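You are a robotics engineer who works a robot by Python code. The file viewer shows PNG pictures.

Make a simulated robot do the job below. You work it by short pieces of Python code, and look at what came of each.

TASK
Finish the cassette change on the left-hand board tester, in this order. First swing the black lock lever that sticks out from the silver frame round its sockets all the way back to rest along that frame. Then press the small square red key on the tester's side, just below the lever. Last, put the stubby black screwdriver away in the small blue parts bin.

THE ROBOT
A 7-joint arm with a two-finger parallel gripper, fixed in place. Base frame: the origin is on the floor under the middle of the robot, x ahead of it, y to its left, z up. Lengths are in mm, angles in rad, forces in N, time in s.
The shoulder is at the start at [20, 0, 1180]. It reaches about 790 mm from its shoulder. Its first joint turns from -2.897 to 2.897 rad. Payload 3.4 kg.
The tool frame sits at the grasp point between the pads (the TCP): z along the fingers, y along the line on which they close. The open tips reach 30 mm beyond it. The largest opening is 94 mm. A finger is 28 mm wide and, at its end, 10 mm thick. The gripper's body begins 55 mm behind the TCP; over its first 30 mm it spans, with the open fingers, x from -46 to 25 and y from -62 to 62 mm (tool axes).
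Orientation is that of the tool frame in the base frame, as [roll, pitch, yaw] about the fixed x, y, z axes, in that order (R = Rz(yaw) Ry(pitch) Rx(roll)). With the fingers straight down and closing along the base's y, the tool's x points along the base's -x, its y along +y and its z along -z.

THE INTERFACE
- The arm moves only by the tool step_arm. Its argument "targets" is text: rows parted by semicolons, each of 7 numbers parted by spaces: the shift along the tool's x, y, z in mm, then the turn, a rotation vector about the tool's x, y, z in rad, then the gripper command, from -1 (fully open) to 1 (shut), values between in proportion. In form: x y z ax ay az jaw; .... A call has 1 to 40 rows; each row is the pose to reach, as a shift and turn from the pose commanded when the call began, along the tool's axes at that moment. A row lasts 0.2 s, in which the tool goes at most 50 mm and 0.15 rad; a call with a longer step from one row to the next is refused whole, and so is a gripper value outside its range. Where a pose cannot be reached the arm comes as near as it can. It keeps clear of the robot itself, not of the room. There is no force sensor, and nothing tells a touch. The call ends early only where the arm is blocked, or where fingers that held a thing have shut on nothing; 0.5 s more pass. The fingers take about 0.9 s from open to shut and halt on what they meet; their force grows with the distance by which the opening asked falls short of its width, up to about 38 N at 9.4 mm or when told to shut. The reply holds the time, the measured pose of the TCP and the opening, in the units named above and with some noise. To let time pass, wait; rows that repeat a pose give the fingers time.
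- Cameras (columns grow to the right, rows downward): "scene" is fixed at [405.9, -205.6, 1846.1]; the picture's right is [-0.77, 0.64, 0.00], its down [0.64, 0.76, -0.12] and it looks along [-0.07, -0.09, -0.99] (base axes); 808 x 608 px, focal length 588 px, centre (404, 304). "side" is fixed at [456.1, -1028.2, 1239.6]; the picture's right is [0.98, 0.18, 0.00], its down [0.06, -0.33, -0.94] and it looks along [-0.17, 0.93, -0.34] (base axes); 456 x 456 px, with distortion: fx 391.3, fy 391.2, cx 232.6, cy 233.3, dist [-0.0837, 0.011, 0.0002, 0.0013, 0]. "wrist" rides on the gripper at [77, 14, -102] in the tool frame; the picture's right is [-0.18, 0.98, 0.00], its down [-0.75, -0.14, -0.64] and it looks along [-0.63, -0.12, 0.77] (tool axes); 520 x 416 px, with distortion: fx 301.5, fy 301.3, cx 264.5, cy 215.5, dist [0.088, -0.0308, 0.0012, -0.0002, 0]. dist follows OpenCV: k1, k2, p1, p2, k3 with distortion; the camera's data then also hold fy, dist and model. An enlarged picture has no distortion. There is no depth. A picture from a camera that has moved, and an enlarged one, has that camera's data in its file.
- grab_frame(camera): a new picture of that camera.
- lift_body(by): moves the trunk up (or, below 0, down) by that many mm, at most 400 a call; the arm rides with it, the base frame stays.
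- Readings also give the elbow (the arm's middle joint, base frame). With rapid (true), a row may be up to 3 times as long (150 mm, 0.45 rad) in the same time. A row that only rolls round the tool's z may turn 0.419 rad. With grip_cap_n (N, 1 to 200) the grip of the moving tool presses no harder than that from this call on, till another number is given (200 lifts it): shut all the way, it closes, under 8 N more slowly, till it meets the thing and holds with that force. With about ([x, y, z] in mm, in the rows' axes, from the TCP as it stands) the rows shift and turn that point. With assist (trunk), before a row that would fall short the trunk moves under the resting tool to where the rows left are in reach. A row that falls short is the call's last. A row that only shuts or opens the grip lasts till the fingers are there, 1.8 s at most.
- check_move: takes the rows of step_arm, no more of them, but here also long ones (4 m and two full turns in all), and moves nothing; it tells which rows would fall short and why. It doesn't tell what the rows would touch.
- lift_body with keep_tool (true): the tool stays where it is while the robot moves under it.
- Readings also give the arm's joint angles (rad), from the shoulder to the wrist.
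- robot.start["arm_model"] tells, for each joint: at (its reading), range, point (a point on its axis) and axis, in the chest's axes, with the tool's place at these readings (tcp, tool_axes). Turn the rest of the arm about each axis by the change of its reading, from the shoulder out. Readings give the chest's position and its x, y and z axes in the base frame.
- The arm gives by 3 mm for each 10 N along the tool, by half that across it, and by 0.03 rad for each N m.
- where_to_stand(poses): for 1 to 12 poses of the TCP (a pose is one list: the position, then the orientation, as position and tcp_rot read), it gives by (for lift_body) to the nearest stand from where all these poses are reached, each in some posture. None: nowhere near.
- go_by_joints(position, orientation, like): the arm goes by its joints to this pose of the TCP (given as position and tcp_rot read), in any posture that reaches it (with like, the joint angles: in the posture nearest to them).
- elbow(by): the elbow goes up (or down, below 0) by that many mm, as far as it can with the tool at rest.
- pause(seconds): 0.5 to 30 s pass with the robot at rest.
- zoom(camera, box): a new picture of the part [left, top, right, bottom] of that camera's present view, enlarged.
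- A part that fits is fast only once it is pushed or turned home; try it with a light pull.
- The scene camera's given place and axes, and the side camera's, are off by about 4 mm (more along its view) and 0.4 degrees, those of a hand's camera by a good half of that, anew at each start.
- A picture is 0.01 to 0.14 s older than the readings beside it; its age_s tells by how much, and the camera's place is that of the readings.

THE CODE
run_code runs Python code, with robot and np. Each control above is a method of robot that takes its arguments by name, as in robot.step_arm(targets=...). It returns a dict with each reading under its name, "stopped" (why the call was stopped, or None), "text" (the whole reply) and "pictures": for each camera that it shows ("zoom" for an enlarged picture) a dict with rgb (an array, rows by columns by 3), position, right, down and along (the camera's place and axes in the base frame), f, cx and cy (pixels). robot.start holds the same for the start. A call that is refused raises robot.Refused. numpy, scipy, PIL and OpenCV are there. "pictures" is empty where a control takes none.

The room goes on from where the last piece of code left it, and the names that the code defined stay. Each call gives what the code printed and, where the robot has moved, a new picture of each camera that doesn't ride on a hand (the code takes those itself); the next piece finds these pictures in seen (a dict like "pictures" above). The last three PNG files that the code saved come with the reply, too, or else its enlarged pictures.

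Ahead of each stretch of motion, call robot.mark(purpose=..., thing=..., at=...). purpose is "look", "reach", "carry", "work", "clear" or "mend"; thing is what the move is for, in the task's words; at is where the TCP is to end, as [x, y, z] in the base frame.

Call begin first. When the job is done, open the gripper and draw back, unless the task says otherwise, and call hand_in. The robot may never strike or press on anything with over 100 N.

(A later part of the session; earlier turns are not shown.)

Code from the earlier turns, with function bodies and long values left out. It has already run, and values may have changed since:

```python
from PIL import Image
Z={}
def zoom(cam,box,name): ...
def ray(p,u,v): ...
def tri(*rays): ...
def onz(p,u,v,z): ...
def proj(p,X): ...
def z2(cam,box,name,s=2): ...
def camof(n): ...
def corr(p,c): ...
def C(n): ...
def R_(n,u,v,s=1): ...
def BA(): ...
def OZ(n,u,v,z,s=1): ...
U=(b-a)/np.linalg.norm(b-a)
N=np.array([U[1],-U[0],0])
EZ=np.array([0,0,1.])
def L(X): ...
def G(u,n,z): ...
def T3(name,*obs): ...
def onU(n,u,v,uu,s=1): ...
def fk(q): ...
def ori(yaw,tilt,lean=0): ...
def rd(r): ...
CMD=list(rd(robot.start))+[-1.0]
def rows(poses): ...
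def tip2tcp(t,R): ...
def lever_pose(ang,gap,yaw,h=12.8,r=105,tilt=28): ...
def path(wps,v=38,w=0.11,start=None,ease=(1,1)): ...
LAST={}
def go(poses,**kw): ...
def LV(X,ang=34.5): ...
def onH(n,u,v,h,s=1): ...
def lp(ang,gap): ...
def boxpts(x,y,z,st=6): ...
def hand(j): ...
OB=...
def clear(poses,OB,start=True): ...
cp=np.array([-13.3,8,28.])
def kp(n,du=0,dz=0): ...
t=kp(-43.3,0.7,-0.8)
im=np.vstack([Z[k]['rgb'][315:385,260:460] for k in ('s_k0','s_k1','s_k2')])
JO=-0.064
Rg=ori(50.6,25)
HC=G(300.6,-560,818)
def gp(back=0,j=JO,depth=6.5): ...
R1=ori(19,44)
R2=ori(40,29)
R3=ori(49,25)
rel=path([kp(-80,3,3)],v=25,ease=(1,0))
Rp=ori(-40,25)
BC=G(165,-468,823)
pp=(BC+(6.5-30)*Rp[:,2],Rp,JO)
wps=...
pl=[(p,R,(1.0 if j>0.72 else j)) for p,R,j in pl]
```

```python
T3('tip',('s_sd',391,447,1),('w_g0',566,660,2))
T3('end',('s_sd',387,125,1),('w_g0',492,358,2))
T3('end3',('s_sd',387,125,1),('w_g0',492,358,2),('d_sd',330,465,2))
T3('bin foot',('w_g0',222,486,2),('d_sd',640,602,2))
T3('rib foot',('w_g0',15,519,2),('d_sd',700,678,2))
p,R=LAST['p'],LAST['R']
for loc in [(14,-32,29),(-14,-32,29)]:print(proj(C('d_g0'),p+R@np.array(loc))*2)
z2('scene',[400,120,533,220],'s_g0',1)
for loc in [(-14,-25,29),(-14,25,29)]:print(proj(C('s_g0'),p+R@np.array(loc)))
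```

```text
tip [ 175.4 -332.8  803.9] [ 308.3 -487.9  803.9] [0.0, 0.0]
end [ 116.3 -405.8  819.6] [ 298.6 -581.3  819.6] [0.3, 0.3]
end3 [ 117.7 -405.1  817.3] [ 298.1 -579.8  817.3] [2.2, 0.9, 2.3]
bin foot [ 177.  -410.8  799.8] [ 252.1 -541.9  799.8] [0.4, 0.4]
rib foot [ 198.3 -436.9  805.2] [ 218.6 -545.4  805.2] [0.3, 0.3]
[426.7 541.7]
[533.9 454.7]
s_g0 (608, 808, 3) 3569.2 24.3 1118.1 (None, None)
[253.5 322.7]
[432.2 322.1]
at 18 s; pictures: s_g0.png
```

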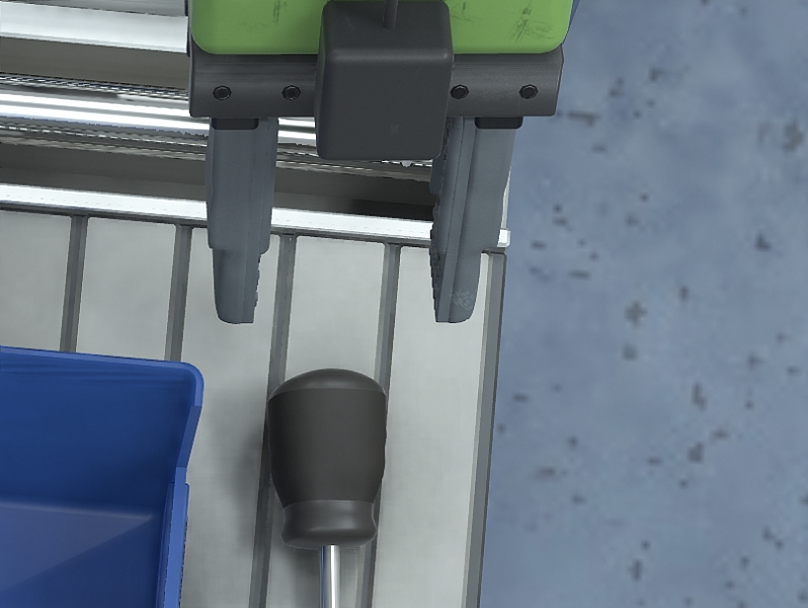

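```python
HC=G(301.5,-560,815.5)
pl=path([gp(0)],v=24)
clear(pl,OB)
robot.mark(purpose='reach',thing='stubby black screwdriver',at=[float(x) for x in gp(0)[0]])
r=go(pl+[gp(0,1.0)],grip_cap_n=25)
z2('wrist',[150,50,390,240],'w_g1')
z2('side',[70,245,170,345],'d_g1')
z2('scene',[400,140,533,240],'s_g1',1);
```

```text
[((1.7, 6.0), ('tip', 'deck')), ((7.3, 6.0), ('fing', 'binF')), ((7.3, 6.0), ('fing', 'binS')), ((7.5, 4.3), ('tip', 'binF')), ((7.5, 4.3), ('tip', 'binS')), ((19.9, 6.0), ('body', 'binS')), ((27.1, 6.0), ('fing', 'deck'))]
7 rows; time_s: 20.7
position: [122.5, -396.7, 838.7]
tcp_rot: [3.141, 0.436, -2.262]
opening: 35.0
joint angles: [1.332, 1.407, -0.545, 1.22, -1.086, 0.599, -1.77]
elbow: [79.5, -318.3, 1206.4]
joints allow a turn about the tool's z of: [6.283, -1.396]
trunk travel left (down, up): [-299.0, 86.0]
chest position: [0.3, -1.2, 1180.0]
chest axes: [[1.0, 0.0, -0.0005], [0.0, 1.0, 0.0012], [0.0005, -0.0012, 1.0]]
stopped None | err (u,n,z) [ 0.1 -0.5  1.9] rot err deg [0.1 0.  0.2] | tip [ 301.9 -557.8  811.5]
w_g1 (417, 520, 3) 662.0 248.2 359.7 (None, None)
d_g1 (456, 456, 3) 1721.0 732.1 -49.2 (None, None)
s_g1 (608, 808, 3) 3569.2 24.3 996.6 (None, None)
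at 21 s; pictures: scene, side, w_g1.png, d_g1.png, s_g1.png
```

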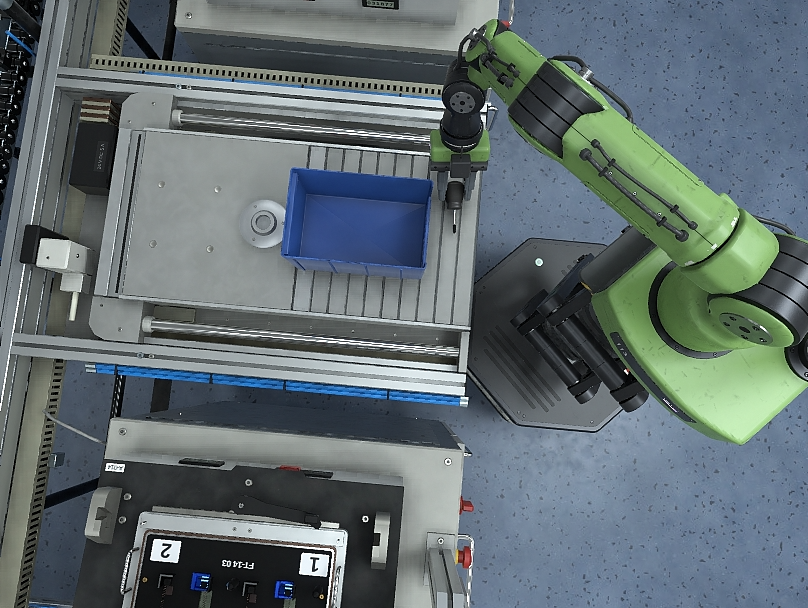

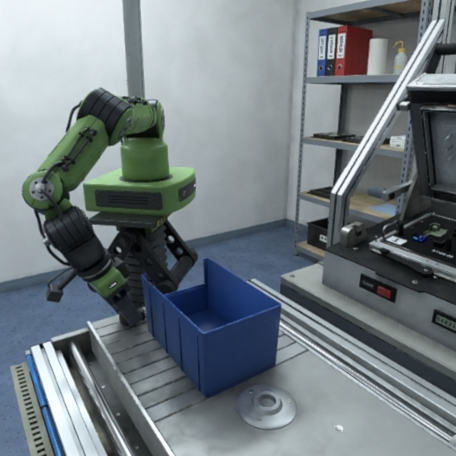

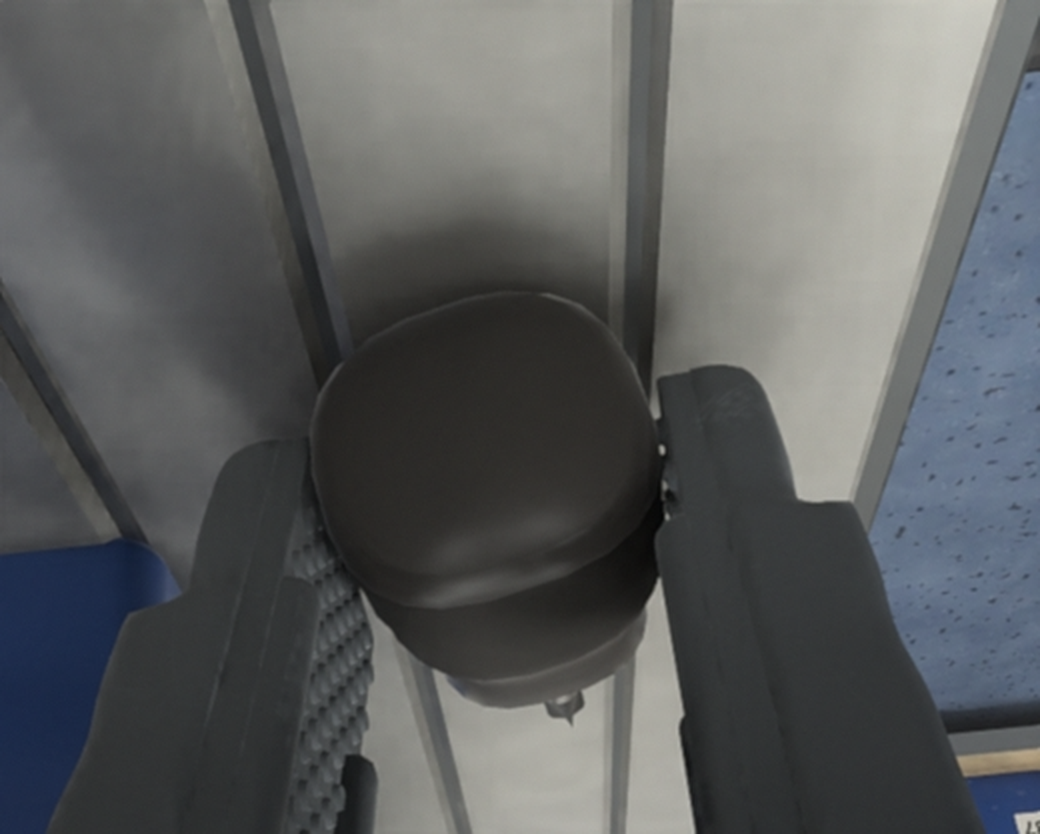

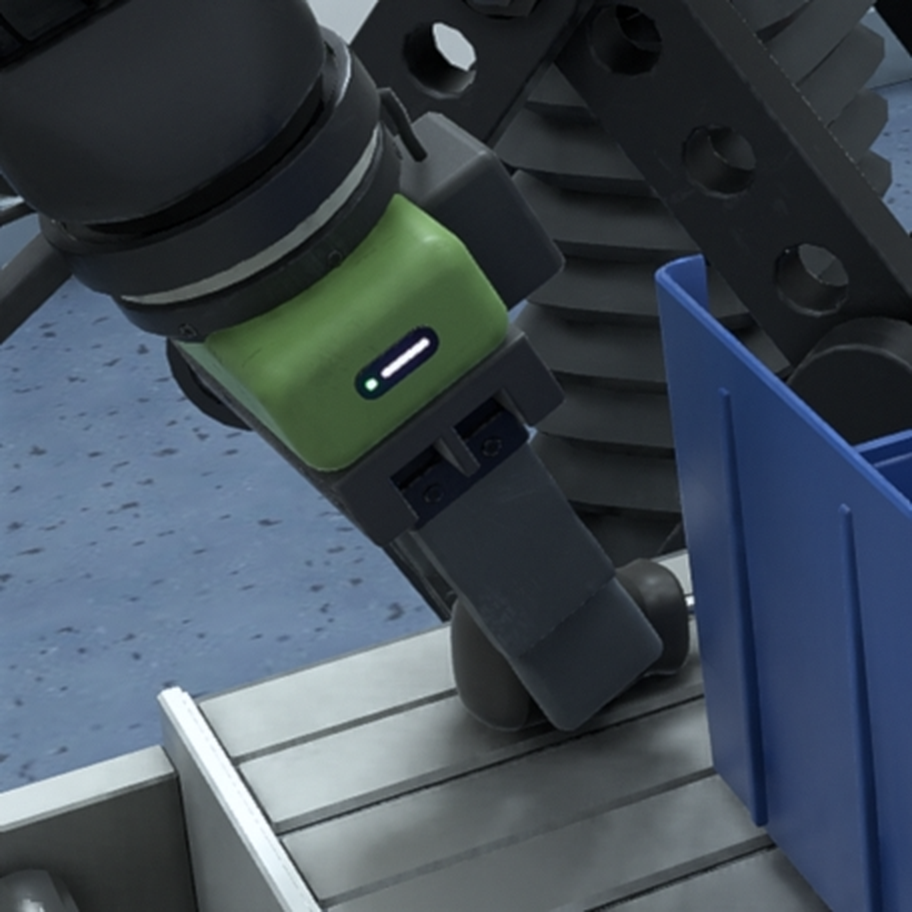

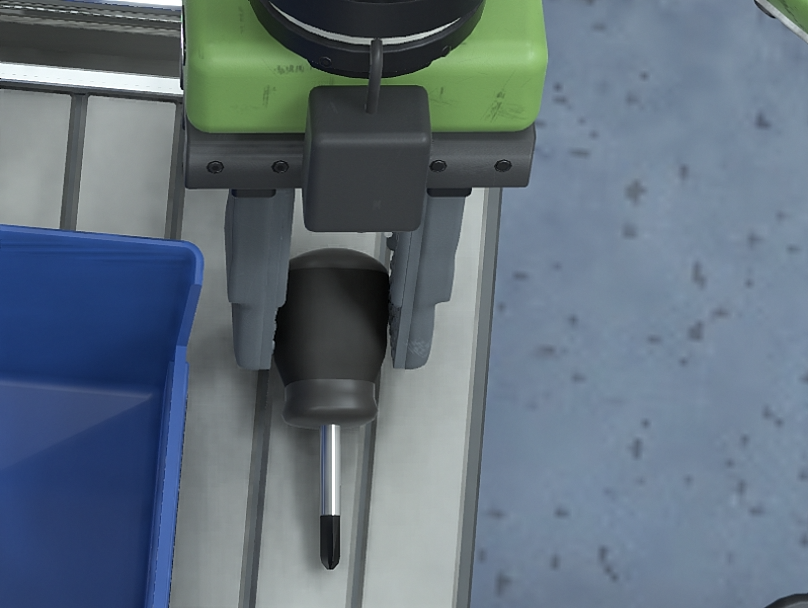

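```python
Rg_,pg_=CMD[1].copy(),CMD[0].copy()
e,tp=G(299.5,-581,818),G(308.5,-485,802.5);ax=(tp-e)/np.linalg.norm(tp-e);b1=np.cross(ax,EZ);b1/=np.linalg.norm(b1);b2=np.cross(ax,b1)
SD=np.array([e+ax*s+(17 if s<35 else 13 if s<54 else 3)*(np.cos(a)*b1+np.sin(a)*b2) for s in np.linspace(0,97,25) for a in np.linspace(0,6.28,14)])
SD=(SD-pg_)@Rg_
hand0=hand
def hand_sd(j):
    h=hand0(0.255);h['sd']=SD;return h
hand=hand_sd
Rp=ori(-41,25);BC=G(162,-470,815.5+4.0)
def hp(X,R): return (X+(6.5-30)*R[:,2],R,1.0)
wps=[hp(G(309,-566,880),ori(47,25)),hp(G(296,-552,958),ori(25,25)),hp(G(228,-497,968),ori(-12,25)),hp(G(172,-472,918),ori(-37,25)),hp(G(163,-470,860),Rp),hp(BC,Rp)]
pl=path(wps,v=32,w=0.13)
pl=pl[:-1]+[hp(BC+3*EZ,Rp),pl[-1]]
for p,R,j in pl:print(L(p+23.5*R[:,2]))
clear(pl,OB)
print(robot.check_move(targets=rows(pl))['text'])
z2('side',[160,270,250,350],'d_bin');
```

```text
[ 303.4 -561.7  825.3]
[ 306.6 -564.2  845.1]
[ 309.  -566.   875.3]
[ 307.4 -564.5  905.6]
[ 303.6 -560.3  933.5]
[ 299.1 -555.3  952.5]
[ 293.2 -549.2  959.5]
[ 283.5 -539.9  962.7]
[ 270.5 -528.5  965.1]
[ 255.7 -516.3  966.8]
[ 240.2 -504.8  967.8]
[ 225.4 -495.5  967.8]
[ 210.  -487.7  961.7]
[ 194.  -480.4  949.4]
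[ 177.8 -473.9  929.9]
[ 167.9 -471.   901.6]
[ 163.8 -470.1  871.5]
[ 162.5 -470.   845.5]
[ 162.1 -470.   828.2]
[ 162.  -470.   822.5]
[ 162.  -470.   819.5]
[((-5.8, 0.0), ('sd', 'deck')), ((1.7, 0.0), ('tip', 'deck')), ((12.8, 0.0), ('fing', 'binF')), ((12.8, 0.0), ('fing', 'binS')), ((14.0, 20.0), ('body', 'binS')), ((15.1, 0.0), ('tip', 'binF')), ((15.1, 0.0), ('tip', 'binS')), ((18.8, 18.3), ('body', 'binN')), ((25.0, 8.3), ('sd', 'binS')), ((25.6, 0.0), ('sd', 'binF')), ((27.1, 0.0), ('fing', 'deck'))]
every row is in reach
d_bin (456, 456, 3) 1962.3 368.2 -160.2 (None, None)
at 21 s; pictures: scene, side, d_bin.png
```

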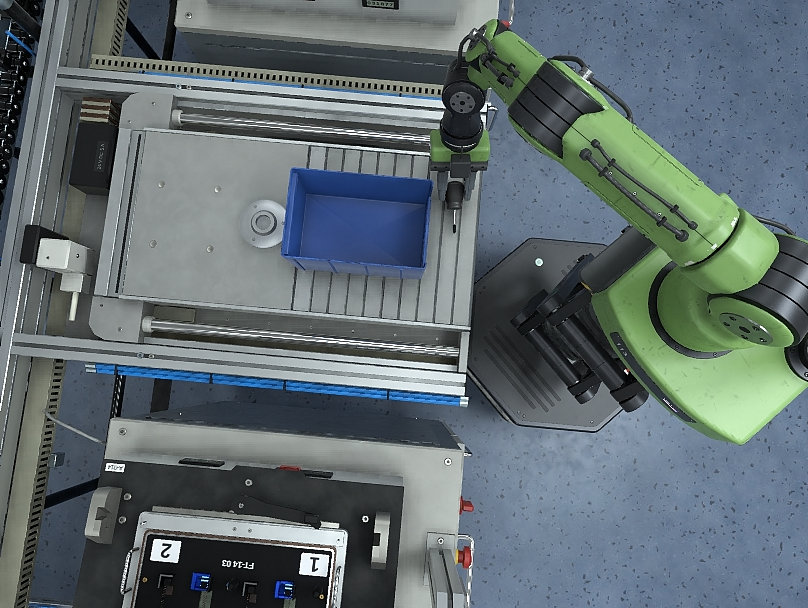

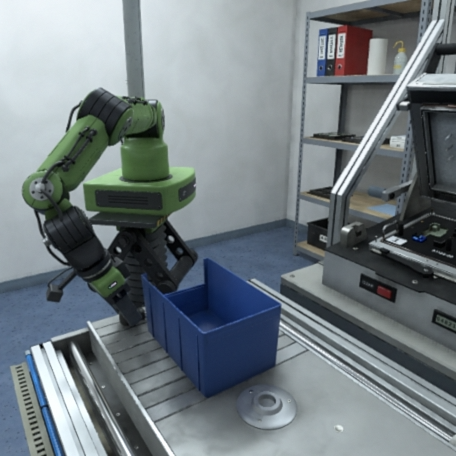

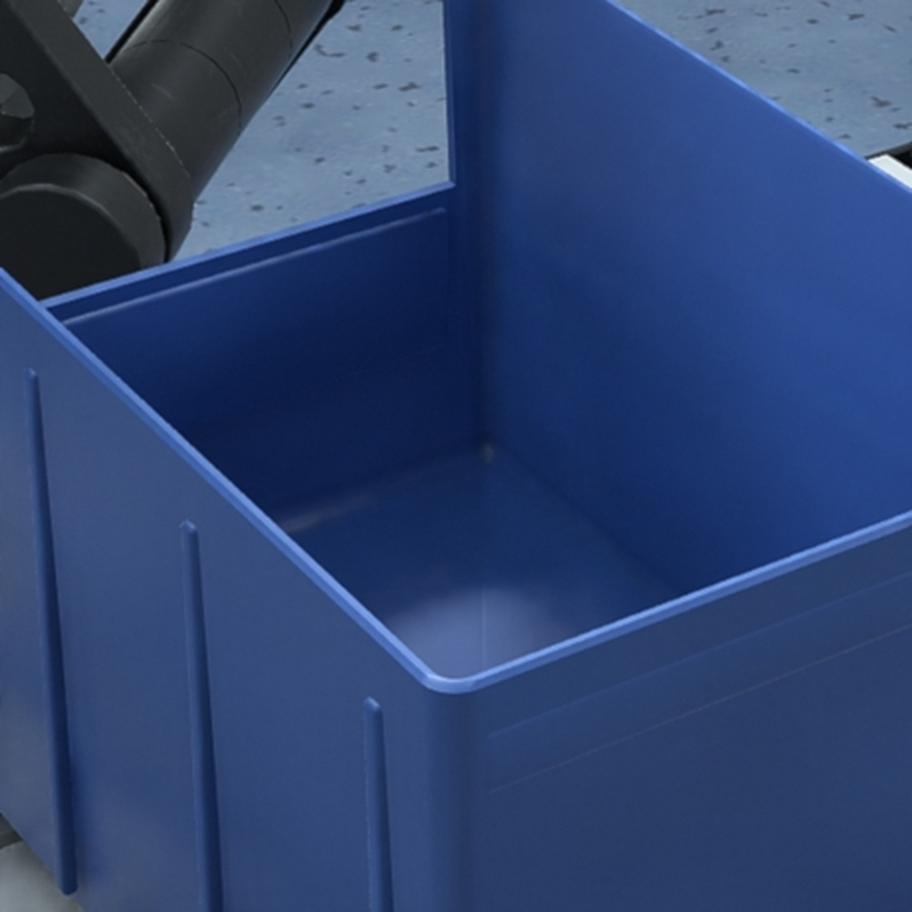

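```python
print('floor corner',onU('d_bin',487,452,251,2))
Rp=ori(-43,25);BC=G(162,-469.5,819.0)
wps=[hp(G(309,-566,880),ori(47,25)),hp(G(296,-552,958),ori(25,25)),hp(G(228,-497,968),ori(-14,25)),hp(G(172,-472,918),ori(-39,25)),hp(G(163,-469.5,860),Rp),hp(BC,Rp)]
pl=path(wps,v=32,w=0.13)
pl=pl[:-1]+[hp(BC+3*EZ,Rp),pl[-1]]
clear(pl,OB)
robot.mark(purpose='carry',thing='stubby black screwdriver',at=[float(x) for x in pl[-1][0]])
r=go(pl)
z2('wrist',[150,50,390,240],'w_p1')
z2('side',[130,200,300,400],'d_p1')
z2('scene',[260,130,500,310],'s_p1',1);
```

```text
floor corner [ 251.  -403.8  803.1]
[((-5.8, 0.0), ('sd', 'deck')), ((1.7, 0.0), ('tip', 'deck')), ((12.8, 0.0), ('fing', 'binF')), ((12.8, 0.0), ('fing', 'binS')), ((15.1, 0.0), ('tip', 'binF')), ((15.1, 0.0), ('tip', 'binS')), ((17.0, 20.0), ('body', 'binS')), ((17.9, 21.0), ('body', 'binN')), ((25.1, 8.3), ('sd', 'binS')), ((25.6, 0.0), ('sd', 'binF')), ((27.1, 0.0), ('fing', 'deck'))]
21 rows; time_s: 25.3
position: [282.6, -418.4, 841.7]
tcp_rot: [3.137, 0.436, 2.394]
opening: 35.0
joint angles: [0.857, 1.237, -0.415, 1.676, -0.473, -0.194, -0.152]
elbow: [215.3, -249.5, 1257.3]
joints allow a turn about the tool's z of: [4.189, -3.316]
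trunk travel left (down, up): [-299.0, 86.0]
chest position: [1.3, -1.2, 1180.0]
chest axes: [[1.0, 0.0, -0.001], [0.0, 1.0, 0.0007], [0.001, -0.0007, 1.0]]
stopped None | err (u,n,z) [ 0.  -2.9  1.4] rot err deg [-0.3  0.  -0.2] | tip [ 159.3 -472.2  814.5]
w_p1 (417, 520, 3) 662.0 248.2 359.7 (None, None)
d_p1 (456, 456, 3) 874.6 268.7 75.0 (None, None)
s_p1 (608, 808, 3) 1977.9 484.8 586.8 (None, None)
at 25 s; pictures: scene, side, w_p1.png, d_p1.png, s_p1.png
```

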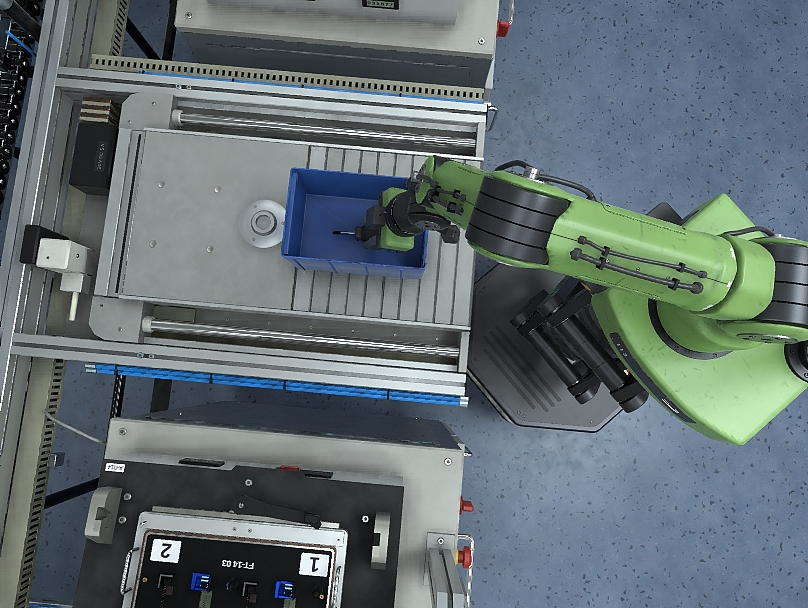

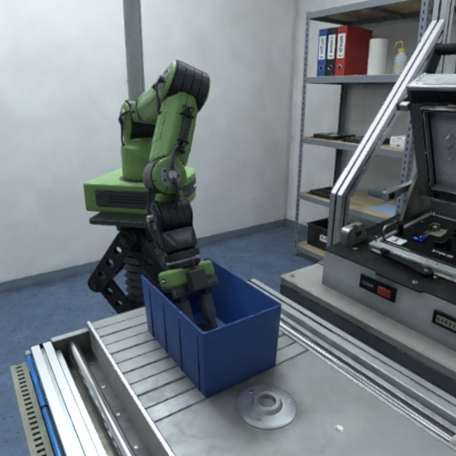

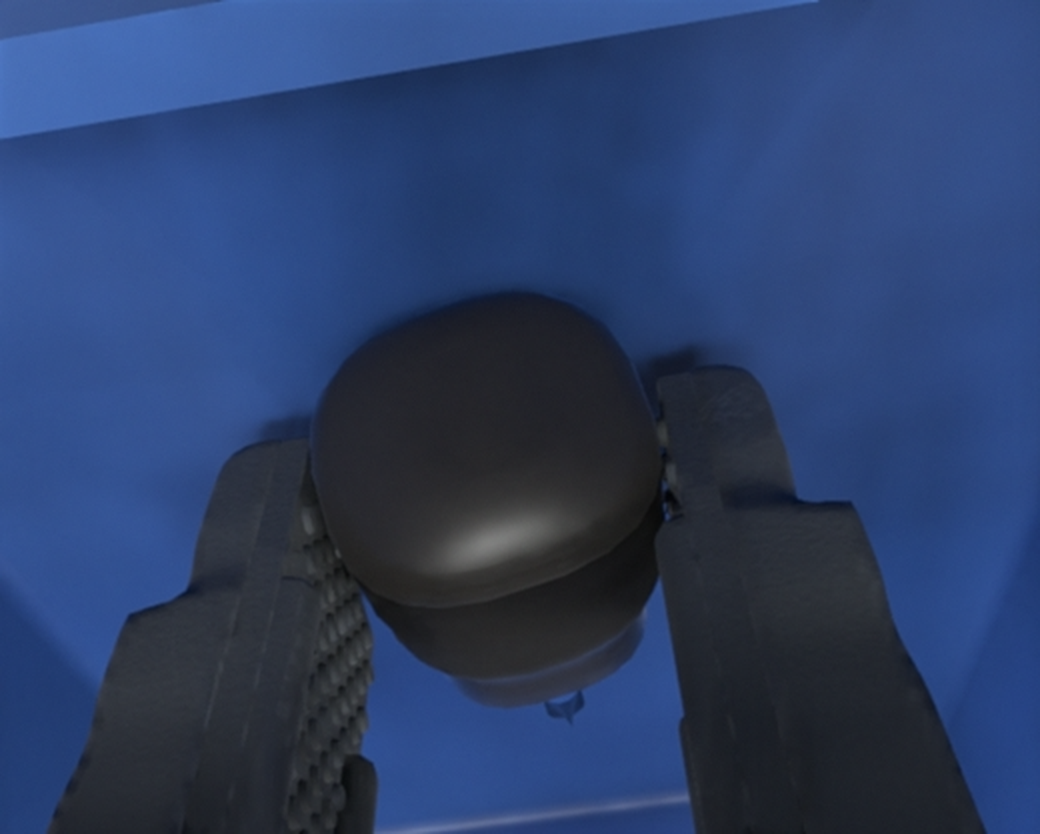

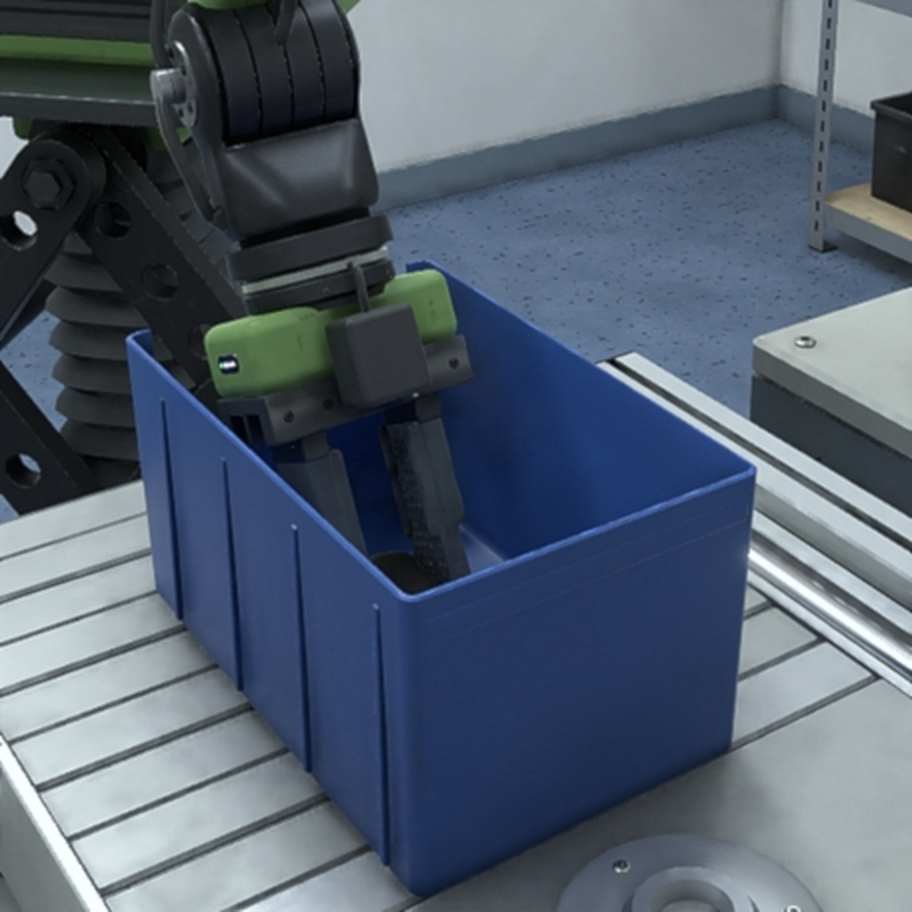

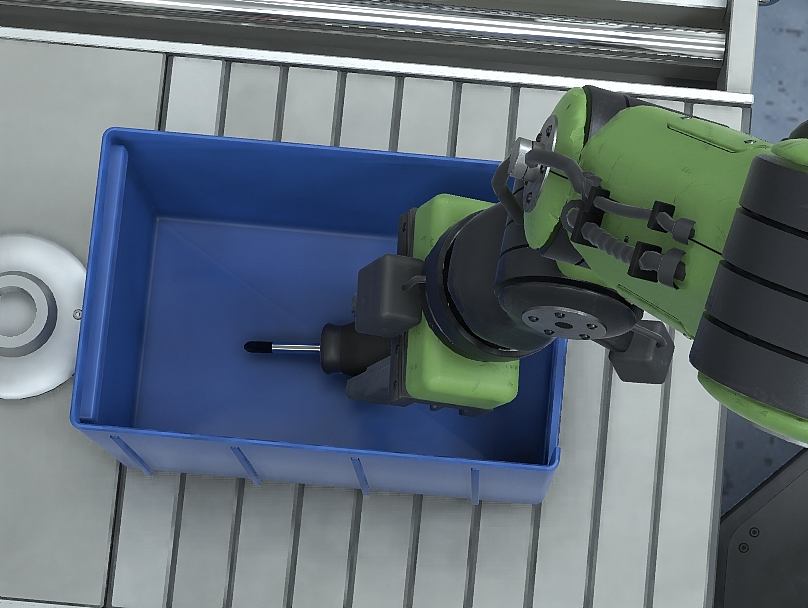

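```python
hand=hand0
op=(CMD[0].copy(),CMD[1].copy(),-0.15)
w1=(op[0]+22*U+1.5*N+115*EZ,Rp,-0.15);w2=(op[0]+55*U+3*N+215*EZ,Rp,-1.0)
pl=[op]+path([w1,w2],v=40,start=op)
pl=[(p,R,(-1.0 if j<-0.2 else j)) for p,R,j in pl]
clear(pl,OB,False)
print(robot.check_move(targets=rows(pl))['text'])
robot.mark(purpose='clear',thing='stubby black screwdriver',at=[float(x) for x in pl[-1][0]])
r=go(pl)
Wf=robot.grab_frame(camera='wrist')['pictures']['wrist']
Image.fromarray(Wf['rgb']).resize((1040,832),Image.LANCZOS).save('wf.png')
z2('scene',[260,130,500,310],'s_f1',1)
z2('scene',[200,440,360,560],'s_f2',1);
```

```text
[((5.2, 0.0), ('tip', 'deck')), ((17.0, 0.0), ('body', 'binS')), ((17.6, 1.3), ('body', 'binN')), ((23.4, 3.0), ('fing', 'binN')), ((23.4, 4.3), ('tip', 'binN')), ((24.9, 0.0), ('fing', 'binS')), ((27.6, 4.3), ('tip', 'binS'))]
every row is in reach
9 rows; time_s: 27.9
position: [244.8, -375.0, 1056.3]
tcp_rot: [-3.14, 0.437, 2.395]
opening: 94.0
joint angles: [0.768, 0.578, -0.557, 2.065, -0.48, 0.126, -0.272]
elbow: [150.3, -149.6, 1434.3]
joints allow a turn about the tool's z of: [3.316, -2.793]
trunk travel left (down, up): [-299.0, 86.0]
chest position: [0.9, -0.7, 1180.0]
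chest axes: [[1.0, 0.0, -0.0007], [0.0, 1.0, 0.0003], [0.0007, -0.0003, 1.0]]
stopped None | err (u,n,z) [ 2.4 -1.9  1. ] rot err deg [-0.  -0.  -0.2] | tip [ 216.7 -468.3 1029.1]
s_f1 (608, 808, 3) 1977.9 484.8 586.8 (None, None)
s_f2 (608, 808, 3) 2966.9 1030.2 -685.8 (None, None)
at 28 s; pictures: scene, side, wf.png, s_f1.png, s_f2.png
```

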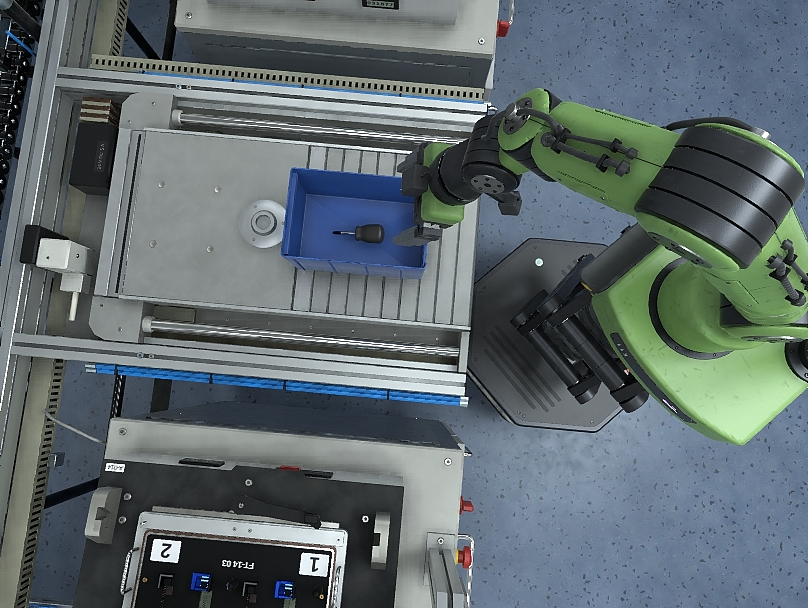

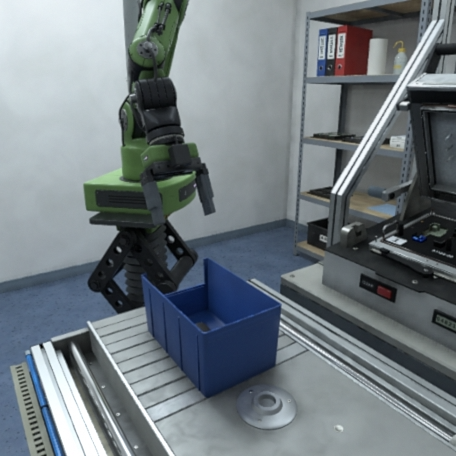

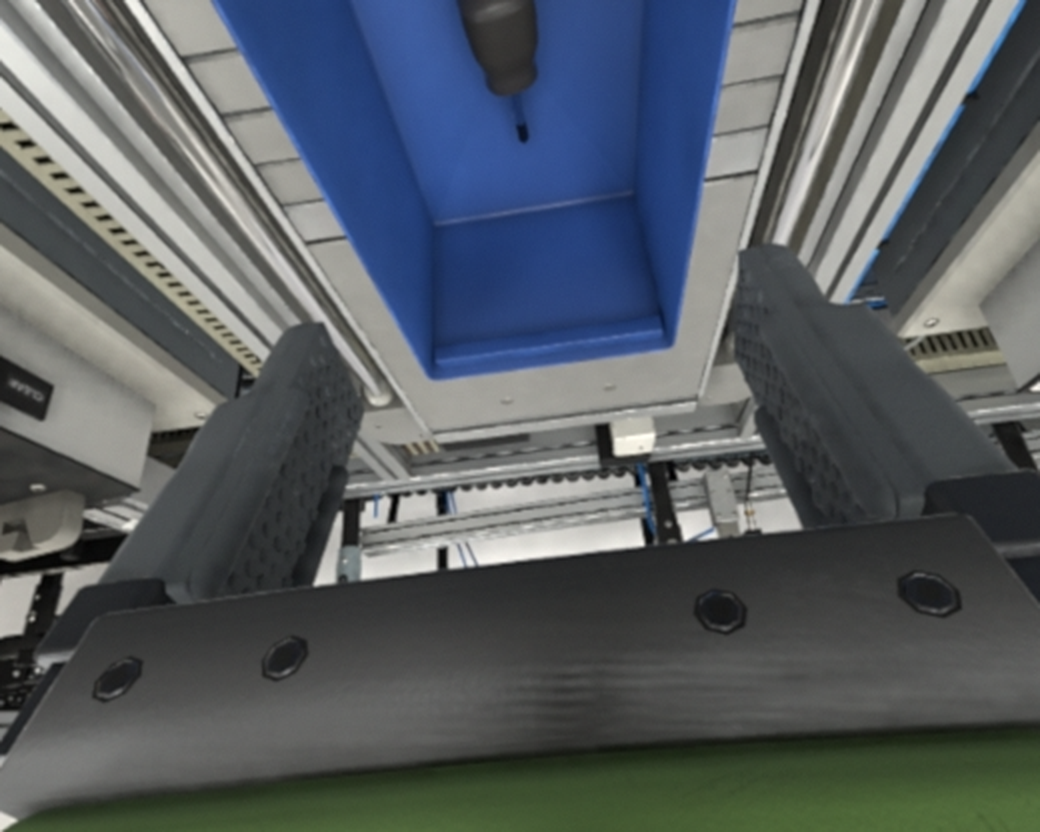

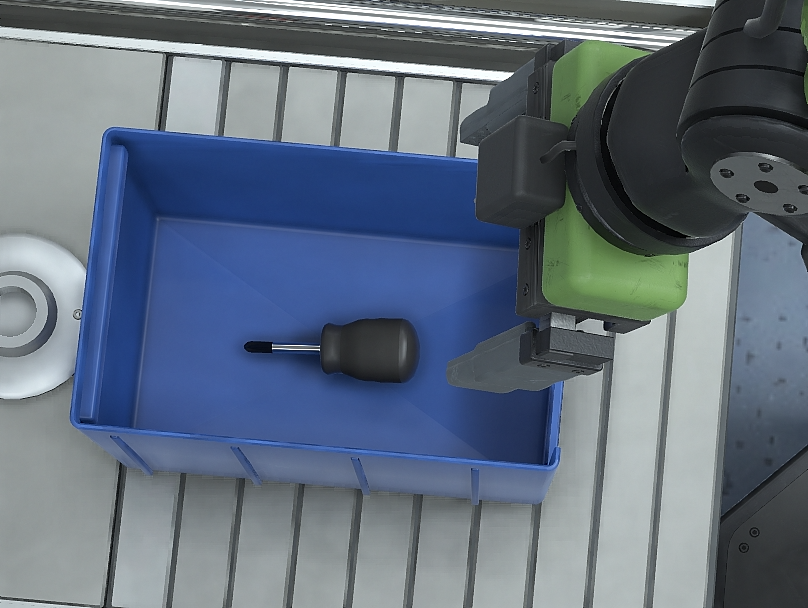

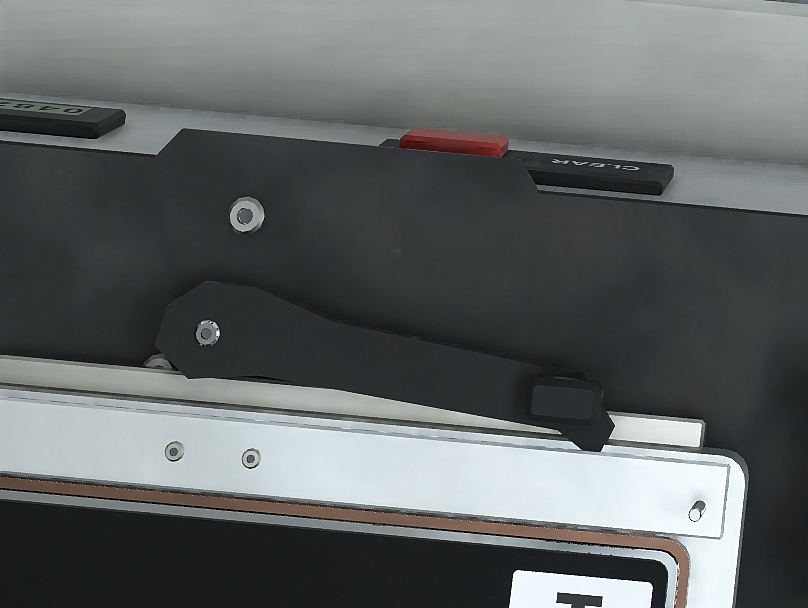

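Request:
hand_in()

```text
Handed in.
```

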